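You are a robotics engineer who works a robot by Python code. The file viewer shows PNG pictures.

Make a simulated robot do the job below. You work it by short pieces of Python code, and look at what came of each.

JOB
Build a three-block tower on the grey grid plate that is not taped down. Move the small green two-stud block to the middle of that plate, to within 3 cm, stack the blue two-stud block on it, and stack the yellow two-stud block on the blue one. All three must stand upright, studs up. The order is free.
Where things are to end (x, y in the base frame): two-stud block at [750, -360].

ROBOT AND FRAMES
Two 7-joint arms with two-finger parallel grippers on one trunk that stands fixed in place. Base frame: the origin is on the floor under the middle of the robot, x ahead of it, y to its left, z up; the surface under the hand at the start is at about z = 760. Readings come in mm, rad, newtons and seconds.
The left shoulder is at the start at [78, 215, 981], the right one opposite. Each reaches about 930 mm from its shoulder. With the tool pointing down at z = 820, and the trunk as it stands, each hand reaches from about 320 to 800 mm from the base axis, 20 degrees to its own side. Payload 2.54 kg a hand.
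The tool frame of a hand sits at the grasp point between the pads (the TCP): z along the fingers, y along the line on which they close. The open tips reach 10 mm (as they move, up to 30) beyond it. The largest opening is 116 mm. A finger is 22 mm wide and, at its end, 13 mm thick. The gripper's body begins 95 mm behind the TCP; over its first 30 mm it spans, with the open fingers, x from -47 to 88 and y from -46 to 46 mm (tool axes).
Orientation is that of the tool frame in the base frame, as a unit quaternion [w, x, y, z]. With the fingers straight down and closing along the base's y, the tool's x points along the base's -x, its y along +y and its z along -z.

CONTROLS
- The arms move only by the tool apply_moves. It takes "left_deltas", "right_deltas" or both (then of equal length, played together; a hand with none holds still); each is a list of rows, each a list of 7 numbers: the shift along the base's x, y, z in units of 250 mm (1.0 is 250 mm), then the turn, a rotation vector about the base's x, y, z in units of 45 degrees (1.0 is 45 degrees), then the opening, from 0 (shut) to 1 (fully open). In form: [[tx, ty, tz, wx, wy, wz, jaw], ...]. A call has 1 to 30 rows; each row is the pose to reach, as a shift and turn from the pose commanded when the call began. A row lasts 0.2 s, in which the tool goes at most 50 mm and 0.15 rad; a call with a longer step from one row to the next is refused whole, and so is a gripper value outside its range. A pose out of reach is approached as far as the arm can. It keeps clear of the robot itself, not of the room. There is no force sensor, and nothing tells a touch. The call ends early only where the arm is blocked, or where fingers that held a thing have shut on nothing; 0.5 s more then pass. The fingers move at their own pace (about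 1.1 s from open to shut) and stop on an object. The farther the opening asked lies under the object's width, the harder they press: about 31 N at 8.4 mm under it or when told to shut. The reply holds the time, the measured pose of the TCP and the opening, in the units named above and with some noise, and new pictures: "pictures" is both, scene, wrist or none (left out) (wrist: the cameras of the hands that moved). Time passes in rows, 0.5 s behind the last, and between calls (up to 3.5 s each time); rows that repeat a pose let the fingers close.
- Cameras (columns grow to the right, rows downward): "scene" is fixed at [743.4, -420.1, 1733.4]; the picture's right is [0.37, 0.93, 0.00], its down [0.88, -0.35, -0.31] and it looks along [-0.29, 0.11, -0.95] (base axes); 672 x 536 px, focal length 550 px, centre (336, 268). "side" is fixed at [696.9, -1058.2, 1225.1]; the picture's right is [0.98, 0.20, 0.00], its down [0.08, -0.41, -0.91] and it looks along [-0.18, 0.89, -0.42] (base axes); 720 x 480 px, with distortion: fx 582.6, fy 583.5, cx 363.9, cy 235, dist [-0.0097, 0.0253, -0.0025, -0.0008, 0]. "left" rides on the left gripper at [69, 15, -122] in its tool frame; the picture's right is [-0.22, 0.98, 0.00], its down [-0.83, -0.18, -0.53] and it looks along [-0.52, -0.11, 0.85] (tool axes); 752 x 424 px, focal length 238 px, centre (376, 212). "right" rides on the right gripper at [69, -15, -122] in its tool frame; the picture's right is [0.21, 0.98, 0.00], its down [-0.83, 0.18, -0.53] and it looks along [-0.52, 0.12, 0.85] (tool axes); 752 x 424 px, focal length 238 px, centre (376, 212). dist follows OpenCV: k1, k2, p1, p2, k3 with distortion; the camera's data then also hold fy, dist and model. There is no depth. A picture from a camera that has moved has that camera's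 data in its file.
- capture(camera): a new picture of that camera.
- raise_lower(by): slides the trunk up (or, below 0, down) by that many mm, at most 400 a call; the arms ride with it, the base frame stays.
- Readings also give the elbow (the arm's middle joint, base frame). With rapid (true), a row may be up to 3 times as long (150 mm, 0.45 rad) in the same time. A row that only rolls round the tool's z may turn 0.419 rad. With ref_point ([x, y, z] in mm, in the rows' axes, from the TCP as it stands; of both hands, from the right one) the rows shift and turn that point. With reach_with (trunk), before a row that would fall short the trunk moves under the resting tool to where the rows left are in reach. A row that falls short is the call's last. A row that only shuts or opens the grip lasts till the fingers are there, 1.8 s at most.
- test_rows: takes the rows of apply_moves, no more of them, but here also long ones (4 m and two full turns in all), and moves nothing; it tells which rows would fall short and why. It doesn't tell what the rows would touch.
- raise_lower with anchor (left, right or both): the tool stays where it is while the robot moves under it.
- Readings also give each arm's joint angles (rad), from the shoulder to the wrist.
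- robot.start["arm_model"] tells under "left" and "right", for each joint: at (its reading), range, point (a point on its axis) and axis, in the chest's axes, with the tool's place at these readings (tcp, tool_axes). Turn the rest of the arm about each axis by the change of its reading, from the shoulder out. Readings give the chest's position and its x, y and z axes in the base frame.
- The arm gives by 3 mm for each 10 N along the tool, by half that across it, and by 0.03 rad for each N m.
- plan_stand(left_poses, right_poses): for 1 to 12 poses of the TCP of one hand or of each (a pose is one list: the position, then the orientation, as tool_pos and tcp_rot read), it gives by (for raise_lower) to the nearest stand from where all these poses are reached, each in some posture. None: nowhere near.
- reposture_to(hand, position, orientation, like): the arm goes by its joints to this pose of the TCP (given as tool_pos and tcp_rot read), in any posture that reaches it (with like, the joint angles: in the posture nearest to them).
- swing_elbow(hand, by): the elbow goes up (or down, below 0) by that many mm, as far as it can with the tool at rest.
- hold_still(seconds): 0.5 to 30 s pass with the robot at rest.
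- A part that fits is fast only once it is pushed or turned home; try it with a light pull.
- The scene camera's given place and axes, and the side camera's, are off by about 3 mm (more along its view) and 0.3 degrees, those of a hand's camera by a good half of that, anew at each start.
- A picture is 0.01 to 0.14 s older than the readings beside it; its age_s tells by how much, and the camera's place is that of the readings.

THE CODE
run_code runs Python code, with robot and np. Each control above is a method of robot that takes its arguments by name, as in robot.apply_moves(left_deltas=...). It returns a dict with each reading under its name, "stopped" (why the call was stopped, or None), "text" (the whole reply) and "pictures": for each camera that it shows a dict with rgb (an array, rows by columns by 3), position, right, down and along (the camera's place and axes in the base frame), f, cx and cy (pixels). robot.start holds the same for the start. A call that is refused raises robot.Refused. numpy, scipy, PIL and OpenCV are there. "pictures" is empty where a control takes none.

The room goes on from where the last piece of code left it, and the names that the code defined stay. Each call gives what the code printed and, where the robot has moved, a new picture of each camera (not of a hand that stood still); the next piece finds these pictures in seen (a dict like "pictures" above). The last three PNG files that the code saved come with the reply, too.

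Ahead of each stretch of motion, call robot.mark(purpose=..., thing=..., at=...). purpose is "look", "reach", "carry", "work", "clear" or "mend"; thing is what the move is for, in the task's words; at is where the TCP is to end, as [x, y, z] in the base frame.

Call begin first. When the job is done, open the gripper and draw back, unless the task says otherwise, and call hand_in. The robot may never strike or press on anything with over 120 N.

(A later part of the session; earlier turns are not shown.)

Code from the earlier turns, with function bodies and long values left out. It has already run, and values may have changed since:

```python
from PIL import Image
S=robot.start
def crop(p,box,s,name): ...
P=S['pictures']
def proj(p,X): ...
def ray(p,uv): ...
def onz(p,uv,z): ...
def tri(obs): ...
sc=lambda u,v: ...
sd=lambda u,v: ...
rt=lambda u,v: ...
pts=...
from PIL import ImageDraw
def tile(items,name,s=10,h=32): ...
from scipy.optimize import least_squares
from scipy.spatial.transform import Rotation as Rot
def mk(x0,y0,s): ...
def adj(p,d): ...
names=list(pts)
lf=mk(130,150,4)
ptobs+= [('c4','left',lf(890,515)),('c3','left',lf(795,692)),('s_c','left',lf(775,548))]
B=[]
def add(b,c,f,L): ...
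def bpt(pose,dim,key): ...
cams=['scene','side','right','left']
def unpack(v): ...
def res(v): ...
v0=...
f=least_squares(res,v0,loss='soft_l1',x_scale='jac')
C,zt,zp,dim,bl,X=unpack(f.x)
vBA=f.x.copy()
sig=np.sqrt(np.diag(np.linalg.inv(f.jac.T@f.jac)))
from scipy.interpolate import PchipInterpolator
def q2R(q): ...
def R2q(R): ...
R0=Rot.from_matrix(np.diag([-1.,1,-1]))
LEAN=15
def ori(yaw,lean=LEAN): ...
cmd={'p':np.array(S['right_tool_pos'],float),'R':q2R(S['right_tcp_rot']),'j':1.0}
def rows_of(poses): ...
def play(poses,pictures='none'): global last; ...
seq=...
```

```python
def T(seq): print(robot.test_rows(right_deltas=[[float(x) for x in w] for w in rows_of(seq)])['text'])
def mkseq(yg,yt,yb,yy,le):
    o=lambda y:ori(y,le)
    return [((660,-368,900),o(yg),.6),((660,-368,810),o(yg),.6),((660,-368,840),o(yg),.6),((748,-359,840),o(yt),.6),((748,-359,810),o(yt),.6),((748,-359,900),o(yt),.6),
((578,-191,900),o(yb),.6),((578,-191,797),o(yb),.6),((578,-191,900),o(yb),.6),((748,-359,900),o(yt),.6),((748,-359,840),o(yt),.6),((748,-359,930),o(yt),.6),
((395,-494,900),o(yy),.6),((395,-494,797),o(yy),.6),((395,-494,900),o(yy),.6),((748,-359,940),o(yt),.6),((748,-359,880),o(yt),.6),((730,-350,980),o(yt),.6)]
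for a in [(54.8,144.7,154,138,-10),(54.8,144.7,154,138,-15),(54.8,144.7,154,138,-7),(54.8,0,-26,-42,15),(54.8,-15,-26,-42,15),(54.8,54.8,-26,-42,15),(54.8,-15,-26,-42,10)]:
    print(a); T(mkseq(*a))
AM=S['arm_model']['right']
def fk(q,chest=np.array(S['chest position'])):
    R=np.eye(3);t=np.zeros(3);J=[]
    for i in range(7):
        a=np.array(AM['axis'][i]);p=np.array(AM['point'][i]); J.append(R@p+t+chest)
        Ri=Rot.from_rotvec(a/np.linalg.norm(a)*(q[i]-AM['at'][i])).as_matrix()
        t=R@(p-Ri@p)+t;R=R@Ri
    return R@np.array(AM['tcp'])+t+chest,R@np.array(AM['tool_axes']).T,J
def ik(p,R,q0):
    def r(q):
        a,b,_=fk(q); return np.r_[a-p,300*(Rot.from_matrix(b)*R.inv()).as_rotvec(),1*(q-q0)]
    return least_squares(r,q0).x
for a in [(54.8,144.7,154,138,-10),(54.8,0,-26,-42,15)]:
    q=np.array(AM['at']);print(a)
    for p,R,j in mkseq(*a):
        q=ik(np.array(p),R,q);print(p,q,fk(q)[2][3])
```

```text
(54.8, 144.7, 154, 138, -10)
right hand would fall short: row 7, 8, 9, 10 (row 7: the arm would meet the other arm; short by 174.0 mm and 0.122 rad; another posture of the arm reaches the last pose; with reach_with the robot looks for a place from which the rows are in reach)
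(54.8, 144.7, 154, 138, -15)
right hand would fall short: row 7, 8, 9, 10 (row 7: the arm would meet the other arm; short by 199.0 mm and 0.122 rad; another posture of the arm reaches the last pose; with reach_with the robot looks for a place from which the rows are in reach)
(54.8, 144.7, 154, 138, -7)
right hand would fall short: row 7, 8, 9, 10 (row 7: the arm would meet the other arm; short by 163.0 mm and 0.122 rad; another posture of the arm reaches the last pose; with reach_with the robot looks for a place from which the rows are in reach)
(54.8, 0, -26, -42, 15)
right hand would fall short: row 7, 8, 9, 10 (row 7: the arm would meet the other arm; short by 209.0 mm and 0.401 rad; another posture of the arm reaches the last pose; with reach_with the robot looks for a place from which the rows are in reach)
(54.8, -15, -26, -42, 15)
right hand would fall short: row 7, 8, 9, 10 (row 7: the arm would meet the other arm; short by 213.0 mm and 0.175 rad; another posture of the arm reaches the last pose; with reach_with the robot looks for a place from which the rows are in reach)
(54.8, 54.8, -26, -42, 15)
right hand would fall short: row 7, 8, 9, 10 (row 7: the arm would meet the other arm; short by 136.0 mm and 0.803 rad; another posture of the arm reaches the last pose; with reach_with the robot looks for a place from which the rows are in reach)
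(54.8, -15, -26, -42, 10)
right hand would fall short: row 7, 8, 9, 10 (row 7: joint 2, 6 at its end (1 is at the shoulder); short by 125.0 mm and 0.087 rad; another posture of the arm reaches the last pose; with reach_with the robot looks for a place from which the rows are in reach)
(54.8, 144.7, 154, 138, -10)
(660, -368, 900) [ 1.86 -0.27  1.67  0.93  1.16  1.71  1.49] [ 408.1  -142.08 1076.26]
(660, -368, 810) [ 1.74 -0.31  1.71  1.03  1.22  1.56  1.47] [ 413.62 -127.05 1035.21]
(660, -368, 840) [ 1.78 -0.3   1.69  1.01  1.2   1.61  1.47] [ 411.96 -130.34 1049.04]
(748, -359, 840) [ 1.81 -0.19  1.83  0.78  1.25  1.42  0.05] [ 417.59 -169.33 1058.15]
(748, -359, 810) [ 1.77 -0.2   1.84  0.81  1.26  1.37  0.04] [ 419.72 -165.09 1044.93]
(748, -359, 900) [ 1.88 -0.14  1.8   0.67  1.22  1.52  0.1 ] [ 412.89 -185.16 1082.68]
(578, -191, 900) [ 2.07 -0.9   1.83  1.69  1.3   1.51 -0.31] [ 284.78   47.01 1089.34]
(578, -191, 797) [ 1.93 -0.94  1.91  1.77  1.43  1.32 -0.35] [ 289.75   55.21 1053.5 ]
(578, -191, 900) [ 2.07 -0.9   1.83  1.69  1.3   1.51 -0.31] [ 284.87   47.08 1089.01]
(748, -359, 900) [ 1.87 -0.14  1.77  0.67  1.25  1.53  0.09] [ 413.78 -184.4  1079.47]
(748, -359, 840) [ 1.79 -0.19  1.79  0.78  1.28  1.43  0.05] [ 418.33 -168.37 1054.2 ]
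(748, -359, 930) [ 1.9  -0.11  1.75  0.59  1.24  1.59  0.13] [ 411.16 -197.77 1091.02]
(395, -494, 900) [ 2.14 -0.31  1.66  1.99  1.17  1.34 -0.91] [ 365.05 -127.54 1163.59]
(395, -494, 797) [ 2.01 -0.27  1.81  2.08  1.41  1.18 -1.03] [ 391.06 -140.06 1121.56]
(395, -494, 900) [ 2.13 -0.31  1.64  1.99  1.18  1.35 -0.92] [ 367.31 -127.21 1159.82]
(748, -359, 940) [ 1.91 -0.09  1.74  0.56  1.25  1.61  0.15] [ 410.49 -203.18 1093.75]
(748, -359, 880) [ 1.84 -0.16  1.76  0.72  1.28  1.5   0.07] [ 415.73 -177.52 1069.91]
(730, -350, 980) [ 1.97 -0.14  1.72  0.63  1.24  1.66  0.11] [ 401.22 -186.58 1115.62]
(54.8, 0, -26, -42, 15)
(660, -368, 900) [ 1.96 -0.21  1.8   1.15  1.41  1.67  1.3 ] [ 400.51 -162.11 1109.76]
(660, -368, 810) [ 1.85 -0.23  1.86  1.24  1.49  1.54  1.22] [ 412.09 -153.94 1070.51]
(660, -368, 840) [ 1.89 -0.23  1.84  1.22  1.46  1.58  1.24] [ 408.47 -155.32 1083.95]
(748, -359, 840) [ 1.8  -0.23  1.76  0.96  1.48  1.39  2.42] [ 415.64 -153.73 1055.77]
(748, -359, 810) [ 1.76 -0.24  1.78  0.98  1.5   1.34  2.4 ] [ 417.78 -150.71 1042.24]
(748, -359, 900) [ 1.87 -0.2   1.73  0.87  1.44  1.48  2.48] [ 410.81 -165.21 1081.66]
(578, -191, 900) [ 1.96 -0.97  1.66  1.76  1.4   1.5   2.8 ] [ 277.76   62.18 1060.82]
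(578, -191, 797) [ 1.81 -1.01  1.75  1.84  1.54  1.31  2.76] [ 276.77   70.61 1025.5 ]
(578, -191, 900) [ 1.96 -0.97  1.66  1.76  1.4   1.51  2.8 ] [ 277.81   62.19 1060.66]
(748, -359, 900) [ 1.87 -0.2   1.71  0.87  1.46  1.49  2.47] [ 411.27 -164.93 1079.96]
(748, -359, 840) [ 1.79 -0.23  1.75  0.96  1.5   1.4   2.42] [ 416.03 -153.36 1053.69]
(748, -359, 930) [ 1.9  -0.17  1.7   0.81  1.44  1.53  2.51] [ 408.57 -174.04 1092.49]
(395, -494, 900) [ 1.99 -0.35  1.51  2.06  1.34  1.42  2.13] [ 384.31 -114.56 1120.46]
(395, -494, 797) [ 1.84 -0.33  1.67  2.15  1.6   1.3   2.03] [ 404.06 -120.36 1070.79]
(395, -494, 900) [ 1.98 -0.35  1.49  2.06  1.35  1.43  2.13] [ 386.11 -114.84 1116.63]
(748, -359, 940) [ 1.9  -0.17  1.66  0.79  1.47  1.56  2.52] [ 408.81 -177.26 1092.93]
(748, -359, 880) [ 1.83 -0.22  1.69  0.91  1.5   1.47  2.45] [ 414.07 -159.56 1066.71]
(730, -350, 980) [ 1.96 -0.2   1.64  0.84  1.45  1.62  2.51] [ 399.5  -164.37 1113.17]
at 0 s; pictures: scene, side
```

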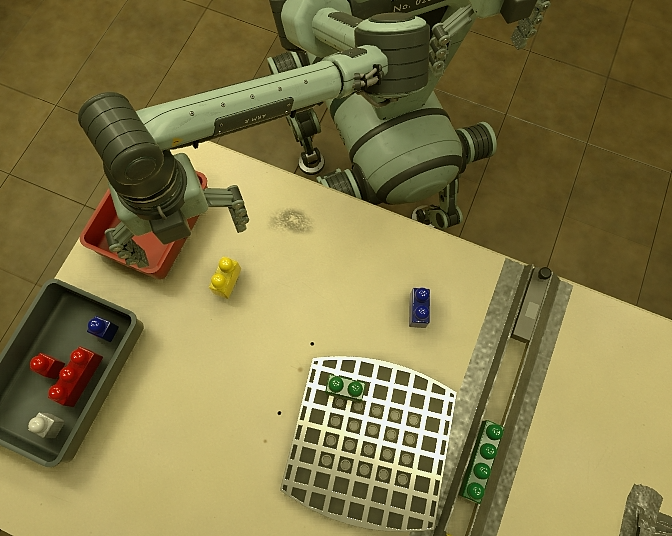

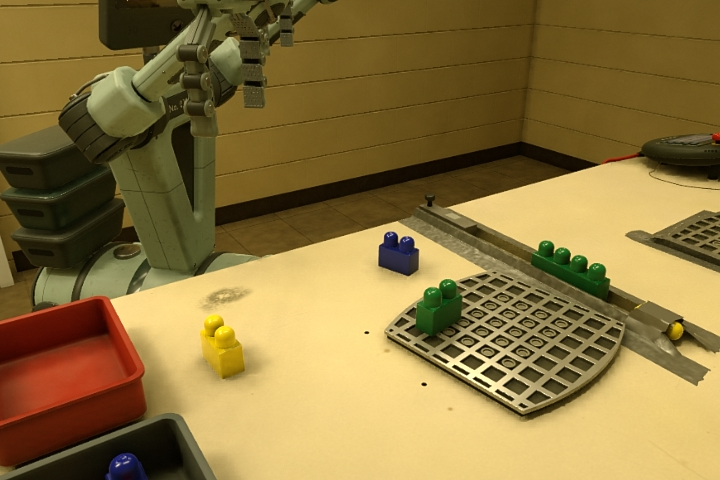

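```python
def T2(seq,dl):
    rr=[[float(x) for x in w] for w in rows_of(seq)]
    ll=[[dl[0]/250,dl[1]/250,dl[2]/250,0,0,0,1.0]]*len(rr)
    print(robot.test_rows(right_deltas=rr,left_deltas=ll)['text'])
for dl in [(0,150,0),(50,250,0)]:
  for a in [(54.8,144.7,154,138,-10),(54.8,0,-26,-42,15),(54.8,-15,-26,-42,15),(54.8,54.8,64,48,12)]:
    print(dl,a); T2(mkseq(*a),dl)
for a in [(54.8,144.7,154,138,-10),(54.8,-15,-26,-42,15)]:
    s=mkseq(*a)
    print(robot.plan_stand(right_poses=[[float(x) for x in list(s[i][0])+R2q(s[i][1])] for i in (0,1,4,6,7,10,12,13,15,16)])['text'])
```

```text
(0, 150, 0) (54.8, 144.7, 154, 138, -10)
left hand would fall short: row 1, 2, 3, 4, 5, 6, 7, 8, 9, 10, 11, 12, 13, 14, 15, 16, 17, 18 (row 1: the arm would meet the robot's body; short by 90.0 mm and 0.0 rad; another posture of the arm reaches the last pose; with reach_with the robot looks for a place from which the rows are in reach)
right hand would fall short: row 7, 8, 9, 10 (row 7: the arm would meet the robot's body; short by 92.0 mm and 0.07 rad; another posture of the arm reaches the last pose; with reach_with the robot looks for a place from which the rows are in reach)
(0, 150, 0) (54.8, 0, -26, -42, 15)
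left hand would fall short: row 1, 2, 3, 4, 5, 6, 7, 8, 9, 10, 11, 12, 13, 14, 15, 16, 17, 18 (row 1: the arm would meet the robot's body; short by 90.0 mm and 0.0 rad; another posture of the arm reaches the last pose; with reach_with the robot looks for a place from which the rows are in reach)
right hand would fall short: row 7, 8, 9, 10 (row 7: the arm would meet the robot's body; short by 129.0 mm and 0.244 rad; another posture of the arm reaches the last pose; with reach_with the robot looks for a place from which the rows are in reach)
(0, 150, 0) (54.8, -15, -26, -42, 15)
left hand would fall short: row 1, 2, 3, 4, 5, 6, 7, 8, 9, 10, 11, 12, 13, 14, 15, 16, 17, 18 (row 1: the arm would meet the robot's body; short by 90.0 mm and 0.0 rad; another posture of the arm reaches the last pose; with reach_with the robot looks for a place from which the rows are in reach)
right hand would fall short: row 7, 8, 9, 10 (row 7: joint 2, 6 at its end (1 is at the shoulder); short by 124.0 mm and 0.087 rad; another posture of the arm reaches the last pose; with reach_with the robot looks for a place from which the rows are in reach)
(0, 150, 0) (54.8, 54.8, 64, 48, 12)
left hand would fall short: row 1, 2, 3, 4, 5, 6, 7, 8, 9, 10, 11, 12, 13, 14, 15, 16, 17, 18 (row 1: the arm would meet the robot's body; short by 90.0 mm and 0.0 rad; another posture of the arm reaches the last pose; with reach_with the robot looks for a place from which the rows are in reach)
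right hand would fall short: row 7, 8, 9, 16 (row 7: the arm would meet the robot's body; short by 37.0 mm and 0.017 rad; another posture of the arm reaches the last pose; with reach_with the robot looks for a place from which the rows are in reach)
(50, 250, 0) (54.8, 144.7, 154, 138, -10)
right hand would fall short: row 7, 8, 9, 10 (row 7: the arm would meet the robot's body; short by 92.0 mm and 0.07 rad; another posture of the arm reaches the last pose; with reach_with the robot looks for a place from which the rows are in reach)
(50, 250, 0) (54.8, 0, -26, -42, 15)
right hand would fall short: row 7, 8, 9, 10 (row 7: the arm would meet the robot's body; short by 142.0 mm and 0.262 rad; another posture of the arm reaches the last pose; with reach_with the robot looks for a place from which the rows are in reach)
(50, 250, 0) (54.8, -15, -26, -42, 15)
right hand would fall short: row 7, 8, 9, 10 (row 7: joint 2, 6 at its end (1 is at the shoulder); short by 124.0 mm and 0.087 rad; another posture of the arm reaches the last pose; with reach_with the robot looks for a place from which the rows are in reach)
(50, 250, 0) (54.8, 54.8, 64, 48, 12)
right hand would fall short: row 7, 8, 9, 16 (row 7: the arm would meet the robot's body; short by 37.0 mm and 0.017 rad; another posture of the arm reaches the last pose; with reach_with the robot looks for a place from which the rows are in reach)
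by: None
by: 0.0
at 0 s; pictures: scene, side
```

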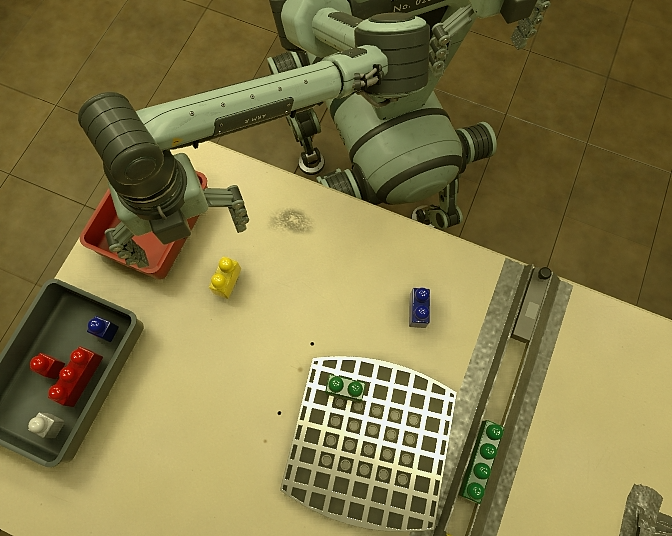

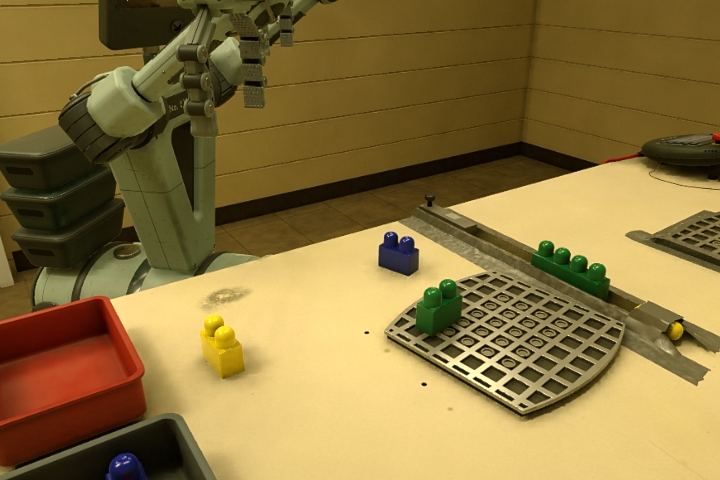

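```python
rng=np.array(AM['range'])
for a in [(54.8,144.7,154,138,-12),(234.8,324.7,334,318,15)]:
    q=np.array([1.9,.7,-1.6,1.0,-1.2,1.6,2.3 if a[0]<100 else -.8]);print(a);Q=[]
    for p,R,j in mkseq(*a):
        q=ik(np.array(p),R,q);Q.append(q);print(p,q,fk(q)[2][3],'margin',np.min(np.minimum(q-rng[:,0],rng[:,1]-q)).round(2))
    for t in np.linspace(0,1,9):
        p,R,J=fk(np.array(AM['at'])*(1-t)+Q[0]*t);print('   ',t,p,R[:,2],R[:,0])
for le in(-12,-15):
  s=mkseq(54.8,144.7,154,138,le)
  print([robot.plan_stand(right_poses=[[float(x) for x in list(s[i][0])+R2q(s[i][1])]])['text'] for i in (0,1,4,6,7,10,12,13,15,16)])
```

```text
(54.8, 144.7, 154, 138, -12)
(660, -368, 900) [ 1.93  0.61 -1.85  0.91 -1.43  1.86  2.43] [ 358.9  -400.43 1081.57] margin 0.15
(660, -368, 810) [ 1.81  0.66 -1.87  1.01 -1.46  1.71  2.5 ] [ 359.12 -415.78 1044.47] margin 0.3
(660, -368, 840) [ 1.85  0.65 -1.87  0.99 -1.45  1.76  2.48] [ 358.46 -412.4  1056.89] margin 0.25
(748, -359, 840) [ 1.81  0.58 -1.8   0.84 -1.52  1.49  0.86] [ 373.87 -392.29 1047.42] margin 0.52
(748, -359, 810) [ 1.76  0.6  -1.81  0.87 -1.52  1.44  0.88] [ 373.95 -396.39 1034.7 ] margin 0.57
(748, -359, 900) [ 1.88  0.54 -1.79  0.75 -1.5   1.58  0.8 ] [ 375.65 -377.55 1072.59] margin 0.42
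(578, -191, 900) [ 2.02  0.74 -1.75  1.72 -1.44  1.62  1.4 ] [ 325.3  -436.48 1095.81] margin 0.39
(578, -191, 797) [ 1.87  0.77 -1.83  1.8  -1.58  1.45  1.47] [ 334.   -443.71 1055.26] margin 0.55
(578, -191, 900) [ 2.01  0.74 -1.74  1.72 -1.44  1.62  1.4 ] [ 325.53 -436.58 1095.11] margin 0.39
(748, -359, 900) [ 1.88  0.54 -1.79  0.75 -1.5   1.58  0.8 ] [ 375.56 -377.5  1072.96] margin 0.43
(748, -359, 840) [ 1.81  0.58 -1.81  0.84 -1.51  1.49  0.86] [ 373.84 -392.18 1047.86] margin 0.52
(748, -359, 930) [ 1.92  0.5  -1.79  0.67 -1.49  1.63  0.76] [ 377.6  -365.82 1085.44] margin 0.38
(395, -494, 900) [ 2.08  1.65 -1.59  2.02 -1.59  1.93  1.07] [  72.41 -565.68  977.73] margin 0.08
(395, -494, 797) [ 1.95  1.75 -1.77  2.11 -1.72  1.66  1.08] [  40.23 -563.1   961.91] margin 0.34
(395, -494, 900) [ 2.09  1.65 -1.6   2.02 -1.59  1.93  1.07] [  72.6  -565.68  977.37] margin 0.08
(748, -359, 940) [ 1.88  0.49 -1.62  0.64 -1.63  1.69  0.75] [ 381.97 -362.69 1076.93] margin 0.32
(748, -359, 880) [ 1.8   0.56 -1.63  0.79 -1.63  1.61  0.82] [ 377.56 -385.48 1048.72] margin 0.4
(730, -350, 980) [ 1.94  0.51 -1.62  0.7  -1.62  1.76  0.78] [ 372.59 -368.21 1095.72] margin 0.25
    0.0 [ 443.7 -498.1 1087.1] [ 0. -0. -1.] [-1. -0. -0.]
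    0.125 [ 293.28 -547.21 1193.24] [-0.34 -0.26 -0.9 ] [-0.85  0.51  0.17]
    0.25 [ 170.4  -484.82 1310.93] [-0.7  -0.23 -0.67] [-0.4   0.91  0.1 ]
    0.375 [ 131.3  -336.17 1398.96] [-0.89  0.07 -0.45] [ 0.16  0.97 -0.19]
    0.5 [ 199.99 -165.91 1417.81] [-0.81  0.46 -0.35] [ 0.58  0.61 -0.55]
    0.625 [ 351.88  -51.79 1348.38] [-0.52  0.73 -0.45] [ 0.63 -0.03 -0.77]
    0.75 [ 522.61  -49.74 1205.28] [-0.19  0.69 -0.7 ] [ 0.32 -0.63 -0.71]
    0.875 [ 639.72 -168.59 1035.48] [-0.02  0.34 -0.94] [-0.17 -0.93 -0.33]
    1.0 [ 660. -368.  900.] [-0.12 -0.17 -0.98] [-0.56 -0.8   0.21]
(234.8, 324.7, 334, 318, 15)
(660, -368, 900) [ 1.93  0.58 -1.87  0.88 -1.45  1.89 -0.72] [ 365.05 -390.21 1082.54] margin 0.12
(660, -368, 810) [ 1.81  0.63 -1.89  0.98 -1.47  1.74 -0.65] [ 365.9  -405.71 1045.18] margin 0.27
(660, -368, 840) [ 1.85  0.62 -1.88  0.96 -1.46  1.79 -0.67] [ 365.05 -402.34 1057.75] margin 0.22
(748, -359, 840) [ 1.82  0.62 -1.82  0.93 -1.55  1.45 -2.23] [ 367.23 -401.98 1050.02] margin 0.56
(748, -359, 810) [ 1.78  0.63 -1.83  0.95 -1.56  1.4  -2.21] [ 367.64 -405.47 1037.55] margin 0.61
(748, -359, 900) [ 1.9   0.58 -1.81  0.84 -1.53  1.54 -2.28] [ 368.2  -389.37 1074.71] margin 0.47
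(578, -191, 900) [ 2.03  0.74 -1.76  1.76 -1.48  1.6  -1.71] [ 322.45 -438.02 1098.87] margin 0.41
(578, -191, 797) [ 1.89  0.77 -1.85  1.84 -1.63  1.44 -1.63] [ 332.46 -444.4  1058.4 ] margin 0.57
(578, -191, 900) [ 2.03  0.75 -1.76  1.76 -1.48  1.6  -1.71] [ 322.75 -438.16 1097.99] margin 0.4
(748, -359, 900) [ 1.9   0.58 -1.81  0.84 -1.53  1.54 -2.28] [ 368.19 -389.39 1074.7 ] margin 0.47
(748, -359, 840) [ 1.82  0.62 -1.82  0.93 -1.55  1.45 -2.23] [ 367.24 -401.98 1049.99] margin 0.56
(748, -359, 930) [ 1.93  0.54 -1.8   0.78 -1.52  1.59 -2.32] [ 369.68 -379.6  1087.03] margin 0.42
(395, -494, 900) [ 2.09  1.67 -1.59  2.06 -1.62  1.91 -2.07] [  66.7  -565.48  974.35] margin 0.1
(395, -494, 797) [ 1.96  1.77 -1.78  2.15 -1.77  1.65 -2.05] [  33.69 -562.12  958.63] margin 0.36
(395, -494, 900) [ 2.1   1.67 -1.61  2.06 -1.63  1.91 -2.07] [  66.93 -565.48  973.89] margin 0.09
(748, -359, 940) [ 1.88  0.54 -1.62  0.76 -1.66  1.66 -2.33] [ 374.69 -377.69 1075.39] margin 0.35
(748, -359, 880) [ 1.8   0.6  -1.63  0.88 -1.67  1.57 -2.26] [ 370.95 -396.91 1047.84] margin 0.43
(730, -350, 980) [ 1.95  0.55 -1.61  0.81 -1.65  1.73 -2.31] [ 366.03 -381.46 1093.89] margin 0.28
    0.0 [ 443.7 -498.1 1087.1] [ 0. -0. -1.] [-1. -0. -0.]
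    0.125 [ 294.6  -545.13 1195.33] [-0.34 -0.27 -0.9 ] [-0.94  0.15  0.31]
    0.25 [ 173.81 -480.25 1314.31] [-0.7  -0.24 -0.67] [-0.7   0.4   0.59]
    0.375 [ 136.89 -329.17 1401.34] [-0.9   0.06 -0.44] [-0.32  0.6   0.73]
    0.5 [ 206.96 -157.46 1416.53] [-0.82  0.46 -0.35] [0.04 0.66 0.75]
    0.625 [ 358.59  -43.79 1342.24] [-0.53  0.71 -0.46] [0.29 0.66 0.69]
    0.75 [ 527.24  -44.23 1196.01] [-0.2   0.66 -0.72] [0.44 0.72 0.54]
    0.875 [ 641.4  -166.46 1027.83] [-0.05  0.3  -0.95] [0.54 0.81 0.23]
    1.0 [ 660. -368.  900.] [-0.15 -0.21 -0.97] [ 0.56  0.79 -0.26]
['by: 0.0', 'by: 0.0', 'by: 0.0', 'by: 0.0', 'by: 0.0', 'by: 0.0', 'by: 0.0', 'by: 0.0', 'by: None', 'by: 0.0']
['by: 0.0', 'by: 0.0', 'by: 0.0', 'by: 0.0', 'by: 0.0', 'by: 0.0', 'by: 0.0', 'by: 0.0', 'by: None', 'by: 0.0']
at 0 s; pictures: scene, side
```

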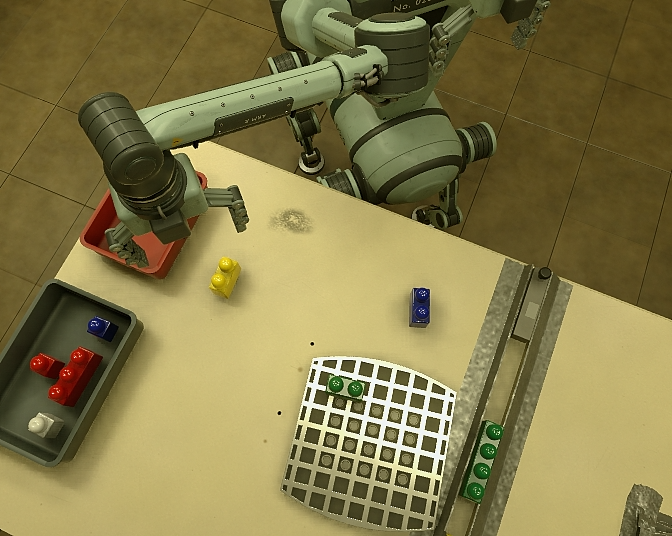

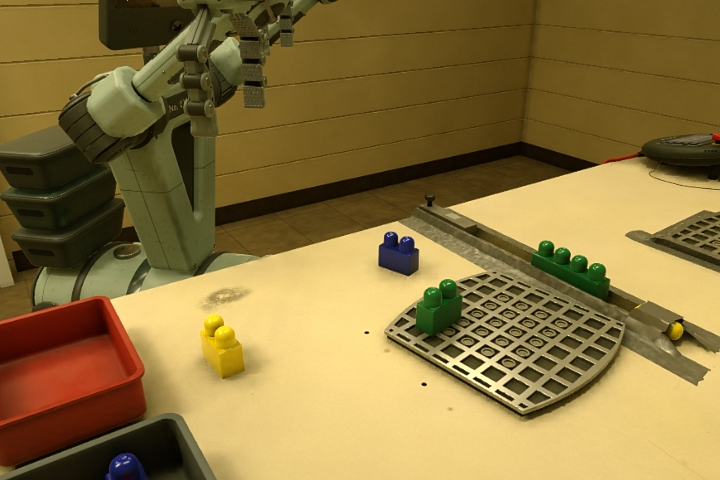

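```python
def TT(seq,dl=None):
    rr=[[float(x) for x in w] for w in rows_of(seq)]
    kw={'right_deltas':rr}
    if dl is not None: kw['left_deltas']=[[dl[0]/250,dl[1]/250,dl[2]/250,0,0,0,1.0]]*len(rr)
    try: t=robot.test_rows(**kw)['text']
    except robot.Refused as e: t='REF '+str(e)
    return t.split('; another')[0].split('; with reach')[0].replace('hand would fall short','short')
for yb,les in [(64,(15,20,25,30)),(154,(10,20,25,30,-30,-40)),(-26,(-10,-20,-30,25,30,40))]:
  for le in les:
    seq=[((660,-368,900),ori(54.8,15),.6),((660,-368,810),ori(54.8,15),.6),((748,-359,810),ori(54.8,15),.6),((730,-359,890),ori(54.8,15),.6),((578,-191,880),ori(yb,le),.6),((578,-191,797),ori(yb,le),.6)]
    print(yb,le,TT(seq),'|',TT(seq,(50,250,0)))
```

```text
64 15 right short: row 5, 6 (row 5: the arm would meet the other arm; short by 88.0 mm and 0.07 rad | right short: row 5, 6 (row 5: the arm would meet the robot's body; short by 22.0 mm and 0.017 rad
64 20 right short: row 5, 6 (row 5: the arm would meet the other arm; short by 75.0 mm and 0.052 rad | right short: row 5, 6 (row 5: the arm would meet the robot's body; short by 9.0 mm and 0.0 rad
64 25 right short: row 5, 6 (row 5: the arm would meet the other arm; short by 65.0 mm and 0.07 rad | right short: row 6 (row 6: the arm would meet the robot's body; short by 56.0 mm and 0.0 rad
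64 30 right short: row 5, 6 (row 5: the arm would meet the other arm; short by 52.0 mm and 0.087 rad | every row is in reach
154 10 right short: row 5, 6 (row 5: the arm would meet the other arm; short by 91.0 mm and 0.698 rad | right short: row 5, 6 (row 5: the arm would meet the robot's body; short by 19.0 mm and 0.14 rad
154 20 right short: row 5, 6 (row 5: the arm would meet the other arm; short by 69.0 mm and 0.541 rad | every row is in reach
154 25 right short: row 5, 6 (row 5: the arm would meet the other arm; short by 63.0 mm and 0.489 rad | every row is in reach
154 30 right short: row 5, 6 (row 5: the arm would meet the other arm; short by 34.0 mm and 0.262 rad | every row is in reach
154 -30 right short: row 5, 6 (row 5: the arm would meet the other arm; short by 151.0 mm and 1.257 rad | right short: row 5, 6 (row 5: the arm would meet the robot's body; short by 114.0 mm and 0.942 rad
154 -40 right short: row 5, 6 (row 5: the arm would meet the other arm; short by 160.0 mm and 1.379 rad | right short: row 5, 6 (row 5: the arm would meet the robot's body; short by 129.0 mm and 1.1 rad
-26 -10 right short: row 5, 6 (row 5: the arm would meet the other arm; short by 143.0 mm and 0.908 rad | right short: row 5, 6 (row 5: the arm would meet the robot's body; short by 69.0 mm and 0.436 rad
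-26 -20 right short: row 5, 6 (row 5: joint 2, 6 at its end (1 is at the shoulder); short by 100.0 mm and 0.663 rad | right short: row 5, 6 (row 5: joint 2, 7 at its end (1 is at the shoulder); short by 17.0 mm and 0.105 rad
-26 -30 right short: row 5, 6 (row 5: the arm would meet the other arm; short by 66.0 mm and 0.471 rad | right short: row 5, 6 (row 5: joint 2, 6, 7 at its end (1 is at the shoulder); short by 9.0 mm and 0.052 rad
-26 25 right short: row 5, 6 (row 5: the arm would meet the other arm; short by 144.0 mm and 0.908 rad | right short: row 5, 6 (row 5: the arm would meet the robot's body; short by 105.0 mm and 0.663 rad
-26 30 right short: row 5, 6 (row 5: the arm would meet the other arm; short by 143.0 mm and 0.908 rad | right short: row 5, 6 (row 5: the arm would meet the robot's body; short by 105.0 mm and 0.663 rad
-26 40 right short: row 5, 6 (row 5: the arm would meet the other arm; short by 142.0 mm and 0.925 rad | right short: row 5, 6 (row 5: joint 2, 3 at its end (1 is at the shoulder); short by 106.0 mm and 0.698 rad
at 0 s; pictures: scene, side
```

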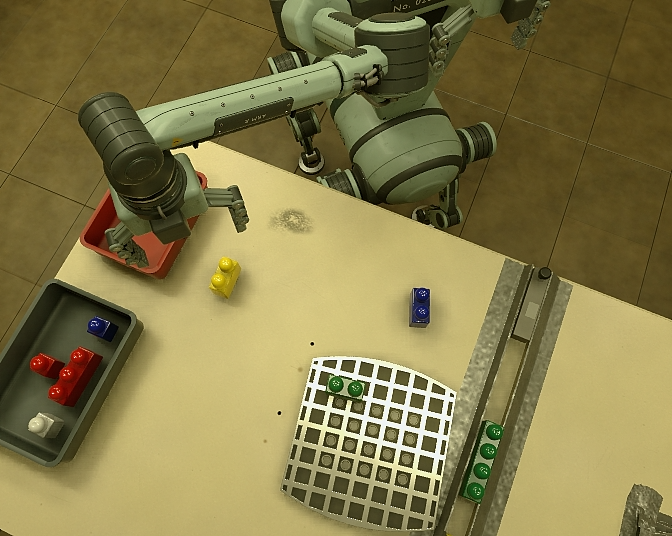

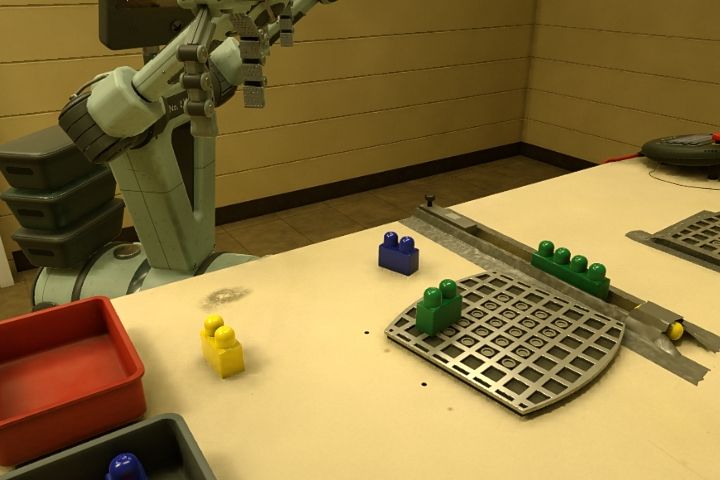

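```python
def ldir(y): return np.array([np.cos(np.radians(y)),np.sin(np.radians(y)),0])
def full(le,yt,tx=(748,-359),leb=None,yy=-42,ley=None):
    leb=leb or le; ley=ley or le
    def P_(xy,z,y,l): return (np.array([xy[0],xy[1],z])-18*np.sin(np.radians(l))*ldir(y),ori(y,l),.6)
    g,b,y=(660,-368),(578,-191),(395,-494)
    return [P_(g,900,54.8,le),P_(g,810,54.8,le),P_(g,835,54.8,le),P_(tx,835,yt,le),P_(tx,810,yt,le),P_(tx,890,yt,le),
     P_(b,890,154,leb),P_(b,797,154,leb),P_(b,880,154,leb),P_(tx,895,yt,leb),P_(tx,840,yt,leb),P_(tx,925,yt,leb),
     P_(y,890,yy,ley),P_(y,797,yy,ley),P_(y,880,yy,ley),P_(tx,935,yt,ley),P_(tx,878,yt,ley),P_((tx[0]-20,tx[1]-28),980,yt,ley)]
for le in (20,22,25):
  for yt in (54.8,40):
    for dl in [(50,120,0),(50,180,0),(50,250,0)]:
        print(le,yt,dl,TT(full(le,yt),dl))
```

```text
20 54.8 (50, 120, 0) every row is in reach
20 54.8 (50, 180, 0) every row is in reach
20 54.8 (50, 250, 0) every row is in reach
20 40 (50, 120, 0) every row is in reach
20 40 (50, 180, 0) every row is in reach
20 40 (50, 250, 0) every row is in reach
22 54.8 (50, 120, 0) every row is in reach
22 54.8 (50, 180, 0) every row is in reach
22 54.8 (50, 250, 0) every row is in reach
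22 40 (50, 120, 0) every row is in reach
22 40 (50, 180, 0) every row is in reach
22 40 (50, 250, 0) every row is in reach
25 54.8 (50, 120, 0) every row is in reach
25 54.8 (50, 180, 0) every row is in reach
25 54.8 (50, 250, 0) every row is in reach
25 40 (50, 120, 0) every row is in reach
25 40 (50, 180, 0) every row is in reach
25 40 (50, 250, 0) every row is in reach
at 0 s; pictures: scene, side
```

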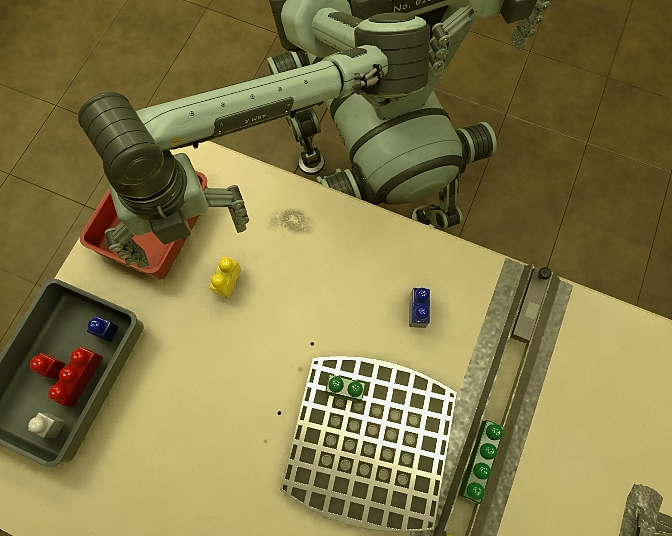

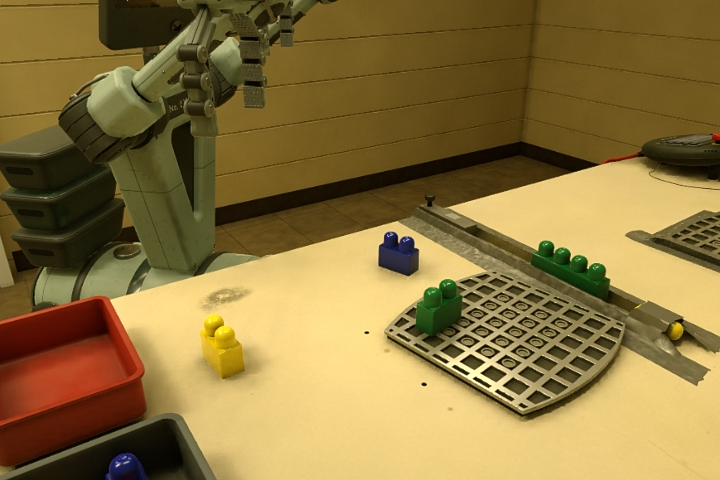

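```python
LEAN=22
st={'yaw':0.,'lean':0.}
def curve(wps,vmax=42,wmax=0.13,nmin=2,ease=True):
    # wps: (x,y,z,yaw,lean,jaw); starts at the commanded pose
    W=np.array([list(cmd['p'])+[st['yaw'],st['lean'],cmd['j']]]+[list(w) for w in wps],float)
    d=np.diff(W,axis=0); cost=lambda d:np.maximum(np.linalg.norm(d[:,:3],axis=1)/vmax,np.radians(np.linalg.norm(d[:,3:5],axis=1))/wmax)
    s=np.r_[0,np.cumsum(cost(d))]; F=PchipInterpolator(s,W)
    u=np.linspace(0,s[-1],600); c=np.r_[0,np.cumsum(cost(np.diff(F(u),axis=0)))]
    n=max(nmin,int(np.ceil(c[-1])))
    while True:
        w=np.ones(n)
        if ease and n>=3:
            w[0]=.5;w[-1]=.4
            if n>=6: w[1]=.85;w[-2]=.75
        if c[-1]/w.sum()<=1: break
        n+=1
    return F(np.interp(np.cumsum(w)/w.sum()*c[-1],c,u))
def poses_of(A): return [(a[:3],ori(a[3],a[4]),float(np.clip(a[5],0,1))) for a in np.array(A,float)]
def go(A,pictures='none'):
    r=play(poses_of(A),pictures); st['yaw'],st['lean']=A[-1][3],A[-1][4]; return r
def tz(y,l=LEAN): return ori(y,l).as_matrix()[:,2]
gpad=np.array([660.2,-367.7,773+22.])
pre=gpad-tz(54.8)*(18+68)
A=curve([list(pre)+[54.8,LEAN,.5]])
ps=poses_of(A); rr=[[float(x) for x in w] for w in rows_of(ps)]
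n=len(rr); fr=[(1-np.cos(np.pi*(i+1)/n))/2 for i in range(n)]
ll=[[50/250*t,180/250*t,0,0,0,0,1.0] for t in fr]
t=robot.test_rows(right_deltas=rr,left_deltas=ll)['text'];print(n,pre,t)
assert 'every row' in t
robot.mark(purpose='reach',thing='small green two-stud block',at=[float(x) for x in pre])
last=r=robot.apply_moves(right_deltas=rr,left_deltas=ll,pictures='none')
cmd.update(p=np.array(ps[-1][0]),R=ps[-1][1],j=.5);st.update(yaw=54.8,lean=LEAN)
print(r['text'],np.degrees((q2R(r['right_tcp_rot'])*cmd['R'].inv()).as_rotvec()))
```

```text
10 [ 641.63 -394.03  874.74] every row is in reach
time: 2.5
left_tool_pos: [381.0, 140.6, 1097.0]
left_tcp_rot: [0.0, 0.0, 1.0, 0.0]
left_width: 116.2
left_joint angles: [2.466, 0.707, -1.621, 1.766, -0.766, 1.927, -1.946]
left_elbow: [249.5, 427.4, 1199.2]
right_tool_pos: [641.2, -394.2, 873.2]
right_tcp_rot: [0.17, -0.454, 0.87, 0.088]
right_width: 57.9
right_joint angles: [2.066, -0.106, 2.019, 1.258, 1.332, 1.543, 1.162]
right_elbow: [391.0, -197.9, 1142.4]
left joints allow a turn about the tool's z of: [1.047, -5.236]
right joints allow a turn about the tool's z of: [1.745, -4.363]
trunk travel left (down, up): [-218.0, 71.0]
chest position: [47.9, -0.4, 981.4]
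chest axes: [[1.0, 0.0, 0.0001], [0.0, 1.0, 0.0], [-0.0001, 0.0, 1.0]] [ 0.02 -0.1   0.3 ]
at 3 s; pictures: scene, right, left, side
```

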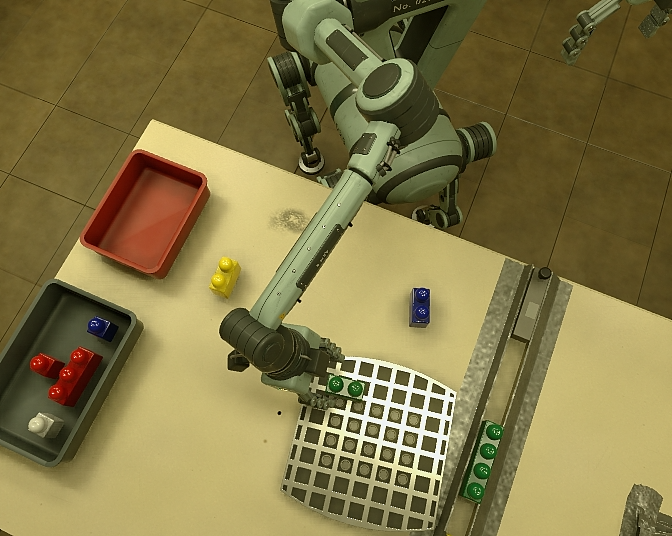

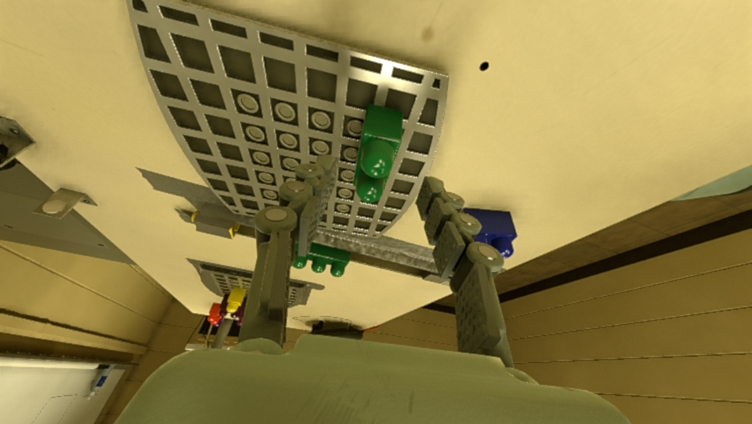

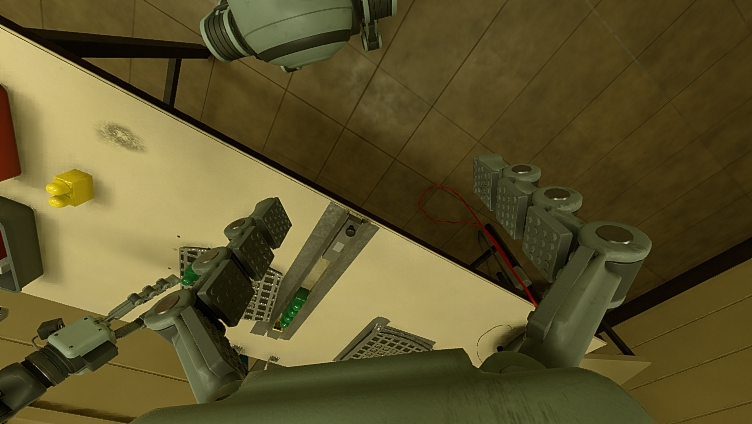

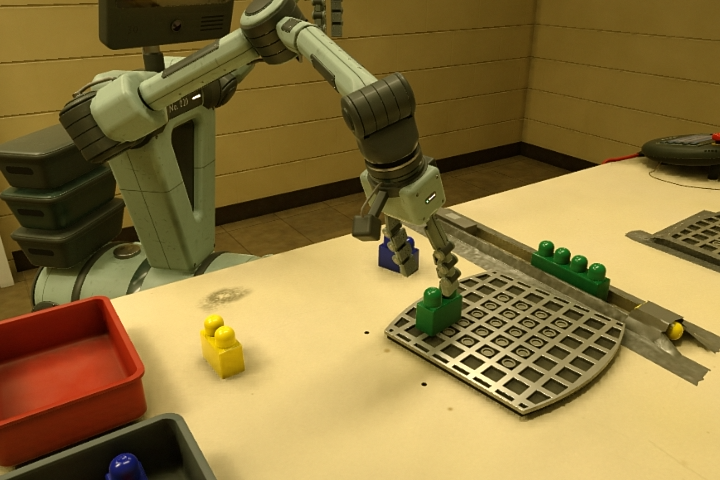

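```python
def camc(name,pic):
    if name in('scene','side'): return adj(pic,vBA[6*cams.index(name):6*cams.index(name)+6])
    return pic
def blk_lines(pose):
    L=[]
    for t in(0,1):
        L.append(np.array([bpt(pose,dim,(a,b,t)) for a,b in[(-1,-1),(1,-1),(1,1),(-1,1),(-1,-1)]]))
    for a in(-1,1):
        for b in(-1,1): L.append(np.array([bpt(pose,dim,(a,b,0)),bpt(pose,dim,(a,b,1))]))
    return L
def stud_lines(pose,p,r=12.3):
    L=[]
    for a in(-1,1):
        c=bpt(pose,dim,(a,));d=c-p['position'];d/=np.linalg.norm(d);u=np.cross(d,[0,1,.1]);u/=np.linalg.norm(u);v=np.cross(d,u)
        L.append(np.array([c+r*(u*np.cos(t)+v*np.sin(t)) for t in np.linspace(0,2*np.pi,30)]))
    return L
def view(p,c,h,s,lines=(),hy=None):
    hy=hy or h
    x0,y0=int(c[0])-h,int(c[1])-hy
    im=Image.fromarray(np.array(p['rgb'],dtype=np.uint8)).crop((x0,y0,x0+2*h,y0+2*hy)).resize((2*h*s,2*hy*s),Image.BICUBIC)
    im=im.point(lambda v:int(255*(v/255)**.7))
    D=ImageDraw.Draw(im)
    for l in lines:
        uv=(proj(p,l)-[x0,y0])*s; D.line([tuple(a) for a in uv],fill=(255,0,255),width=1)
    print('origin',x0,y0,'scale',s)
    return im
def tip_lines(pos,R,w,zt_):
    return [pos+R.apply([[11,s*w/2,zt_-20],[11,s*w/2,zt_],[-11,s*w/2,zt_],[-11,s*w/2,zt_-20]]) for s in(-1,1)]
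V1=dict(seen); pos=np.array(last['right_tool_pos']);R=q2R(last['right_tcp_rot'])
print({a:b for a,b in V1['right'].items() if a!='rgb'}, pos+R.apply([69,-15,-122]))
tl=tip_lines(pos,R,58,27)
p=V1['right'];view(p,(380,160),80,7,blk_lines(bl['g'])+stud_lines(bl['g'],p)+tl).save('a.png')
print(proj(p,[X['dot1'],X['sp1'],X['c1'],X['s_a']]))
p=camc('side',V1['side']);view(p,(425,280),60,8,blk_lines(bl['g'])+tl).save('b.png')
p=camc('scene',V1['scene']);view(p,(330,375),50,9,blk_lines(bl['g'])+tl).save('c.png')
```

```text
{'position': array([ 591.6, -494.1,  962.1]), 'right': array([-0.91,  0.4 , -0.08]), 'down': array([0.17, 0.57, 0.8 ]), 'along': array([ 0.37,  0.72, -0.59]), 'f': 237.7, 'cx': 376.0, 'cy': 212.0, 'age_s': 0.121} [ 590.6  -492.77  960.34]
origin 300 80 scale 7
[[485.22  70.46]
 [429.55  38.56]
 [448.74  79.85]
 [250.47 107.14]]
origin 365 220 scale 8
origin 280 325 scale 9
at 3 s; pictures: a.png, b.png, c.png
```

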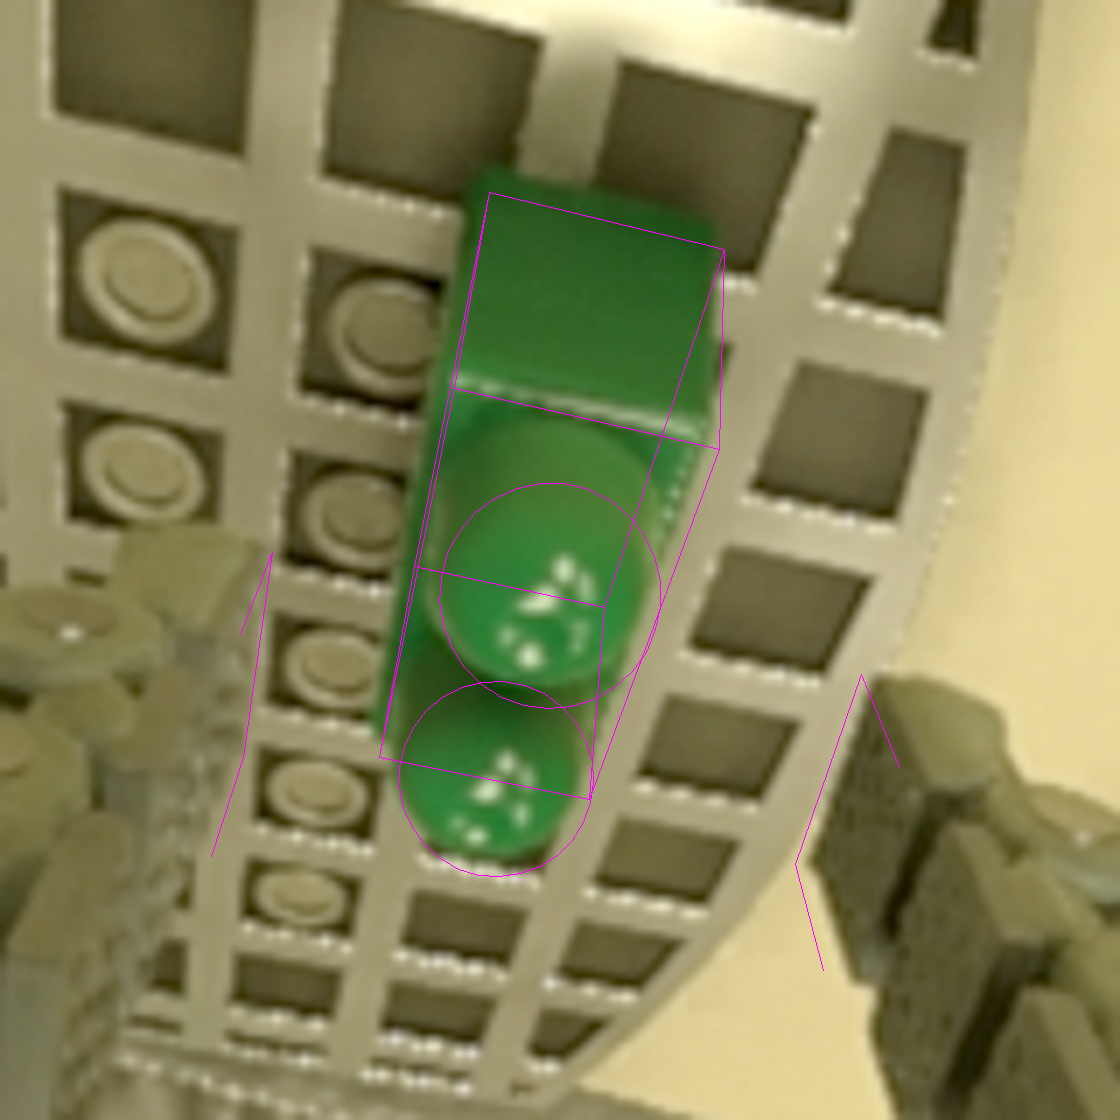

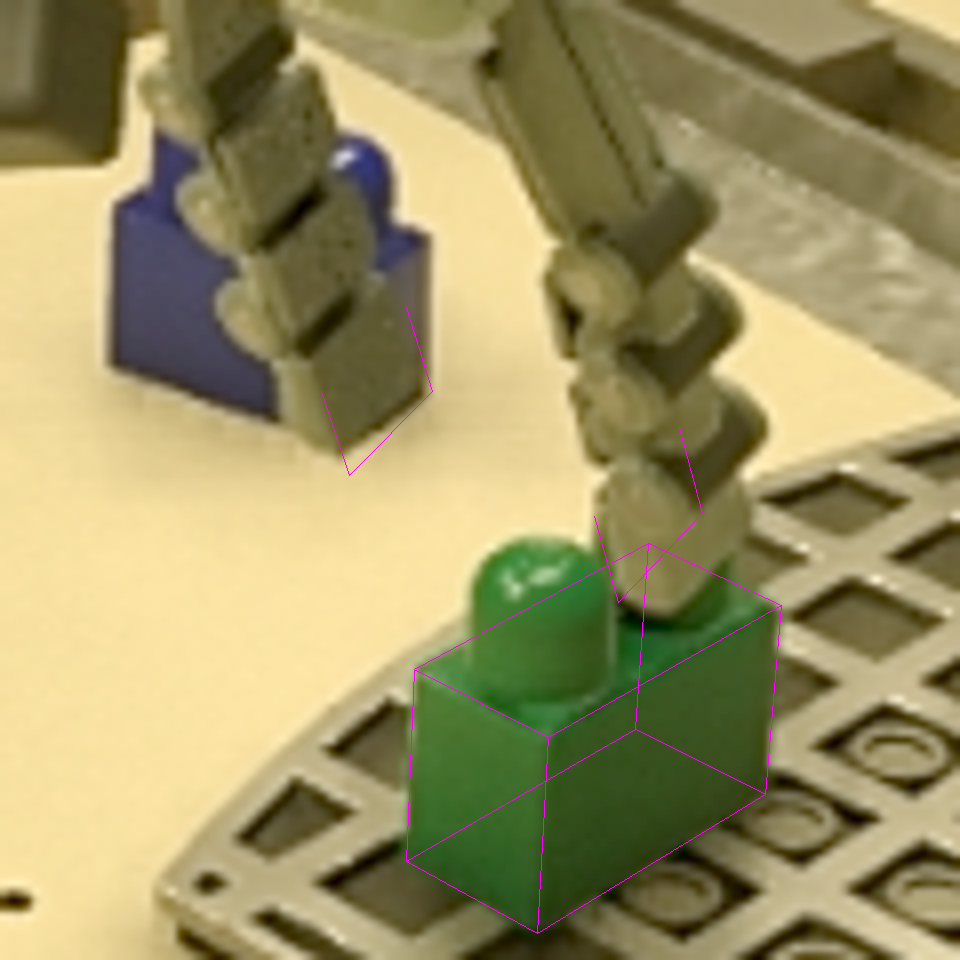

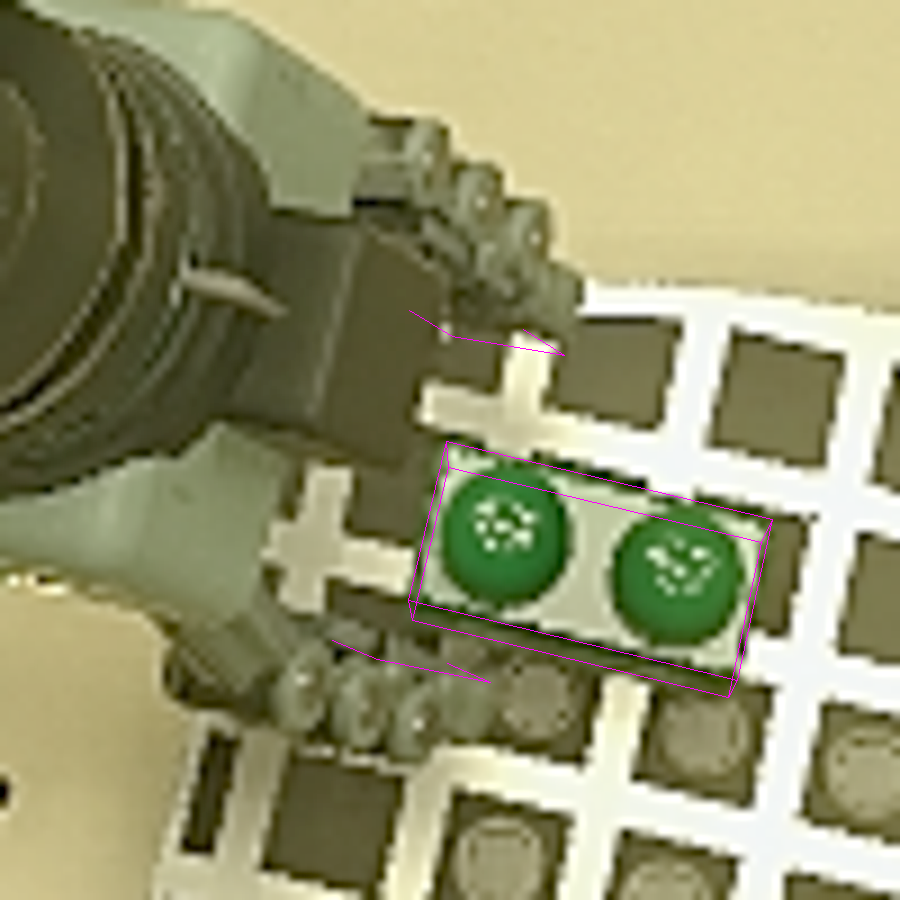

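```python
r=robot.capture(camera='right');print(r['text'],r.keys())
def snap(name,n=4):
    ps=[robot.capture(camera=name)['pictures'][name] for i in range(n)]
    p=dict(ps[0])
    for k in('position','right','down','along','rgb'): p[k]=np.mean([np.array(a[k],float) for a in ps],0)
    if name=='right': print(np.array([a['position'] for a in ps]))
    return p
H1=snap('right')
view(H1,(365,110),140,5,hy=110).save('a.png')
```

```text
taken dict_keys(['stopped', 'text', 'taken', 'pictures'])
[[ 591.6 -494.1  962.1]
 [ 591.6 -494.1  962.1]
 [ 591.6 -494.1  962.1]
 [ 591.6 -494.1  962.1]]
origin 225 0 scale 5
at 3 s; pictures: a.png
```

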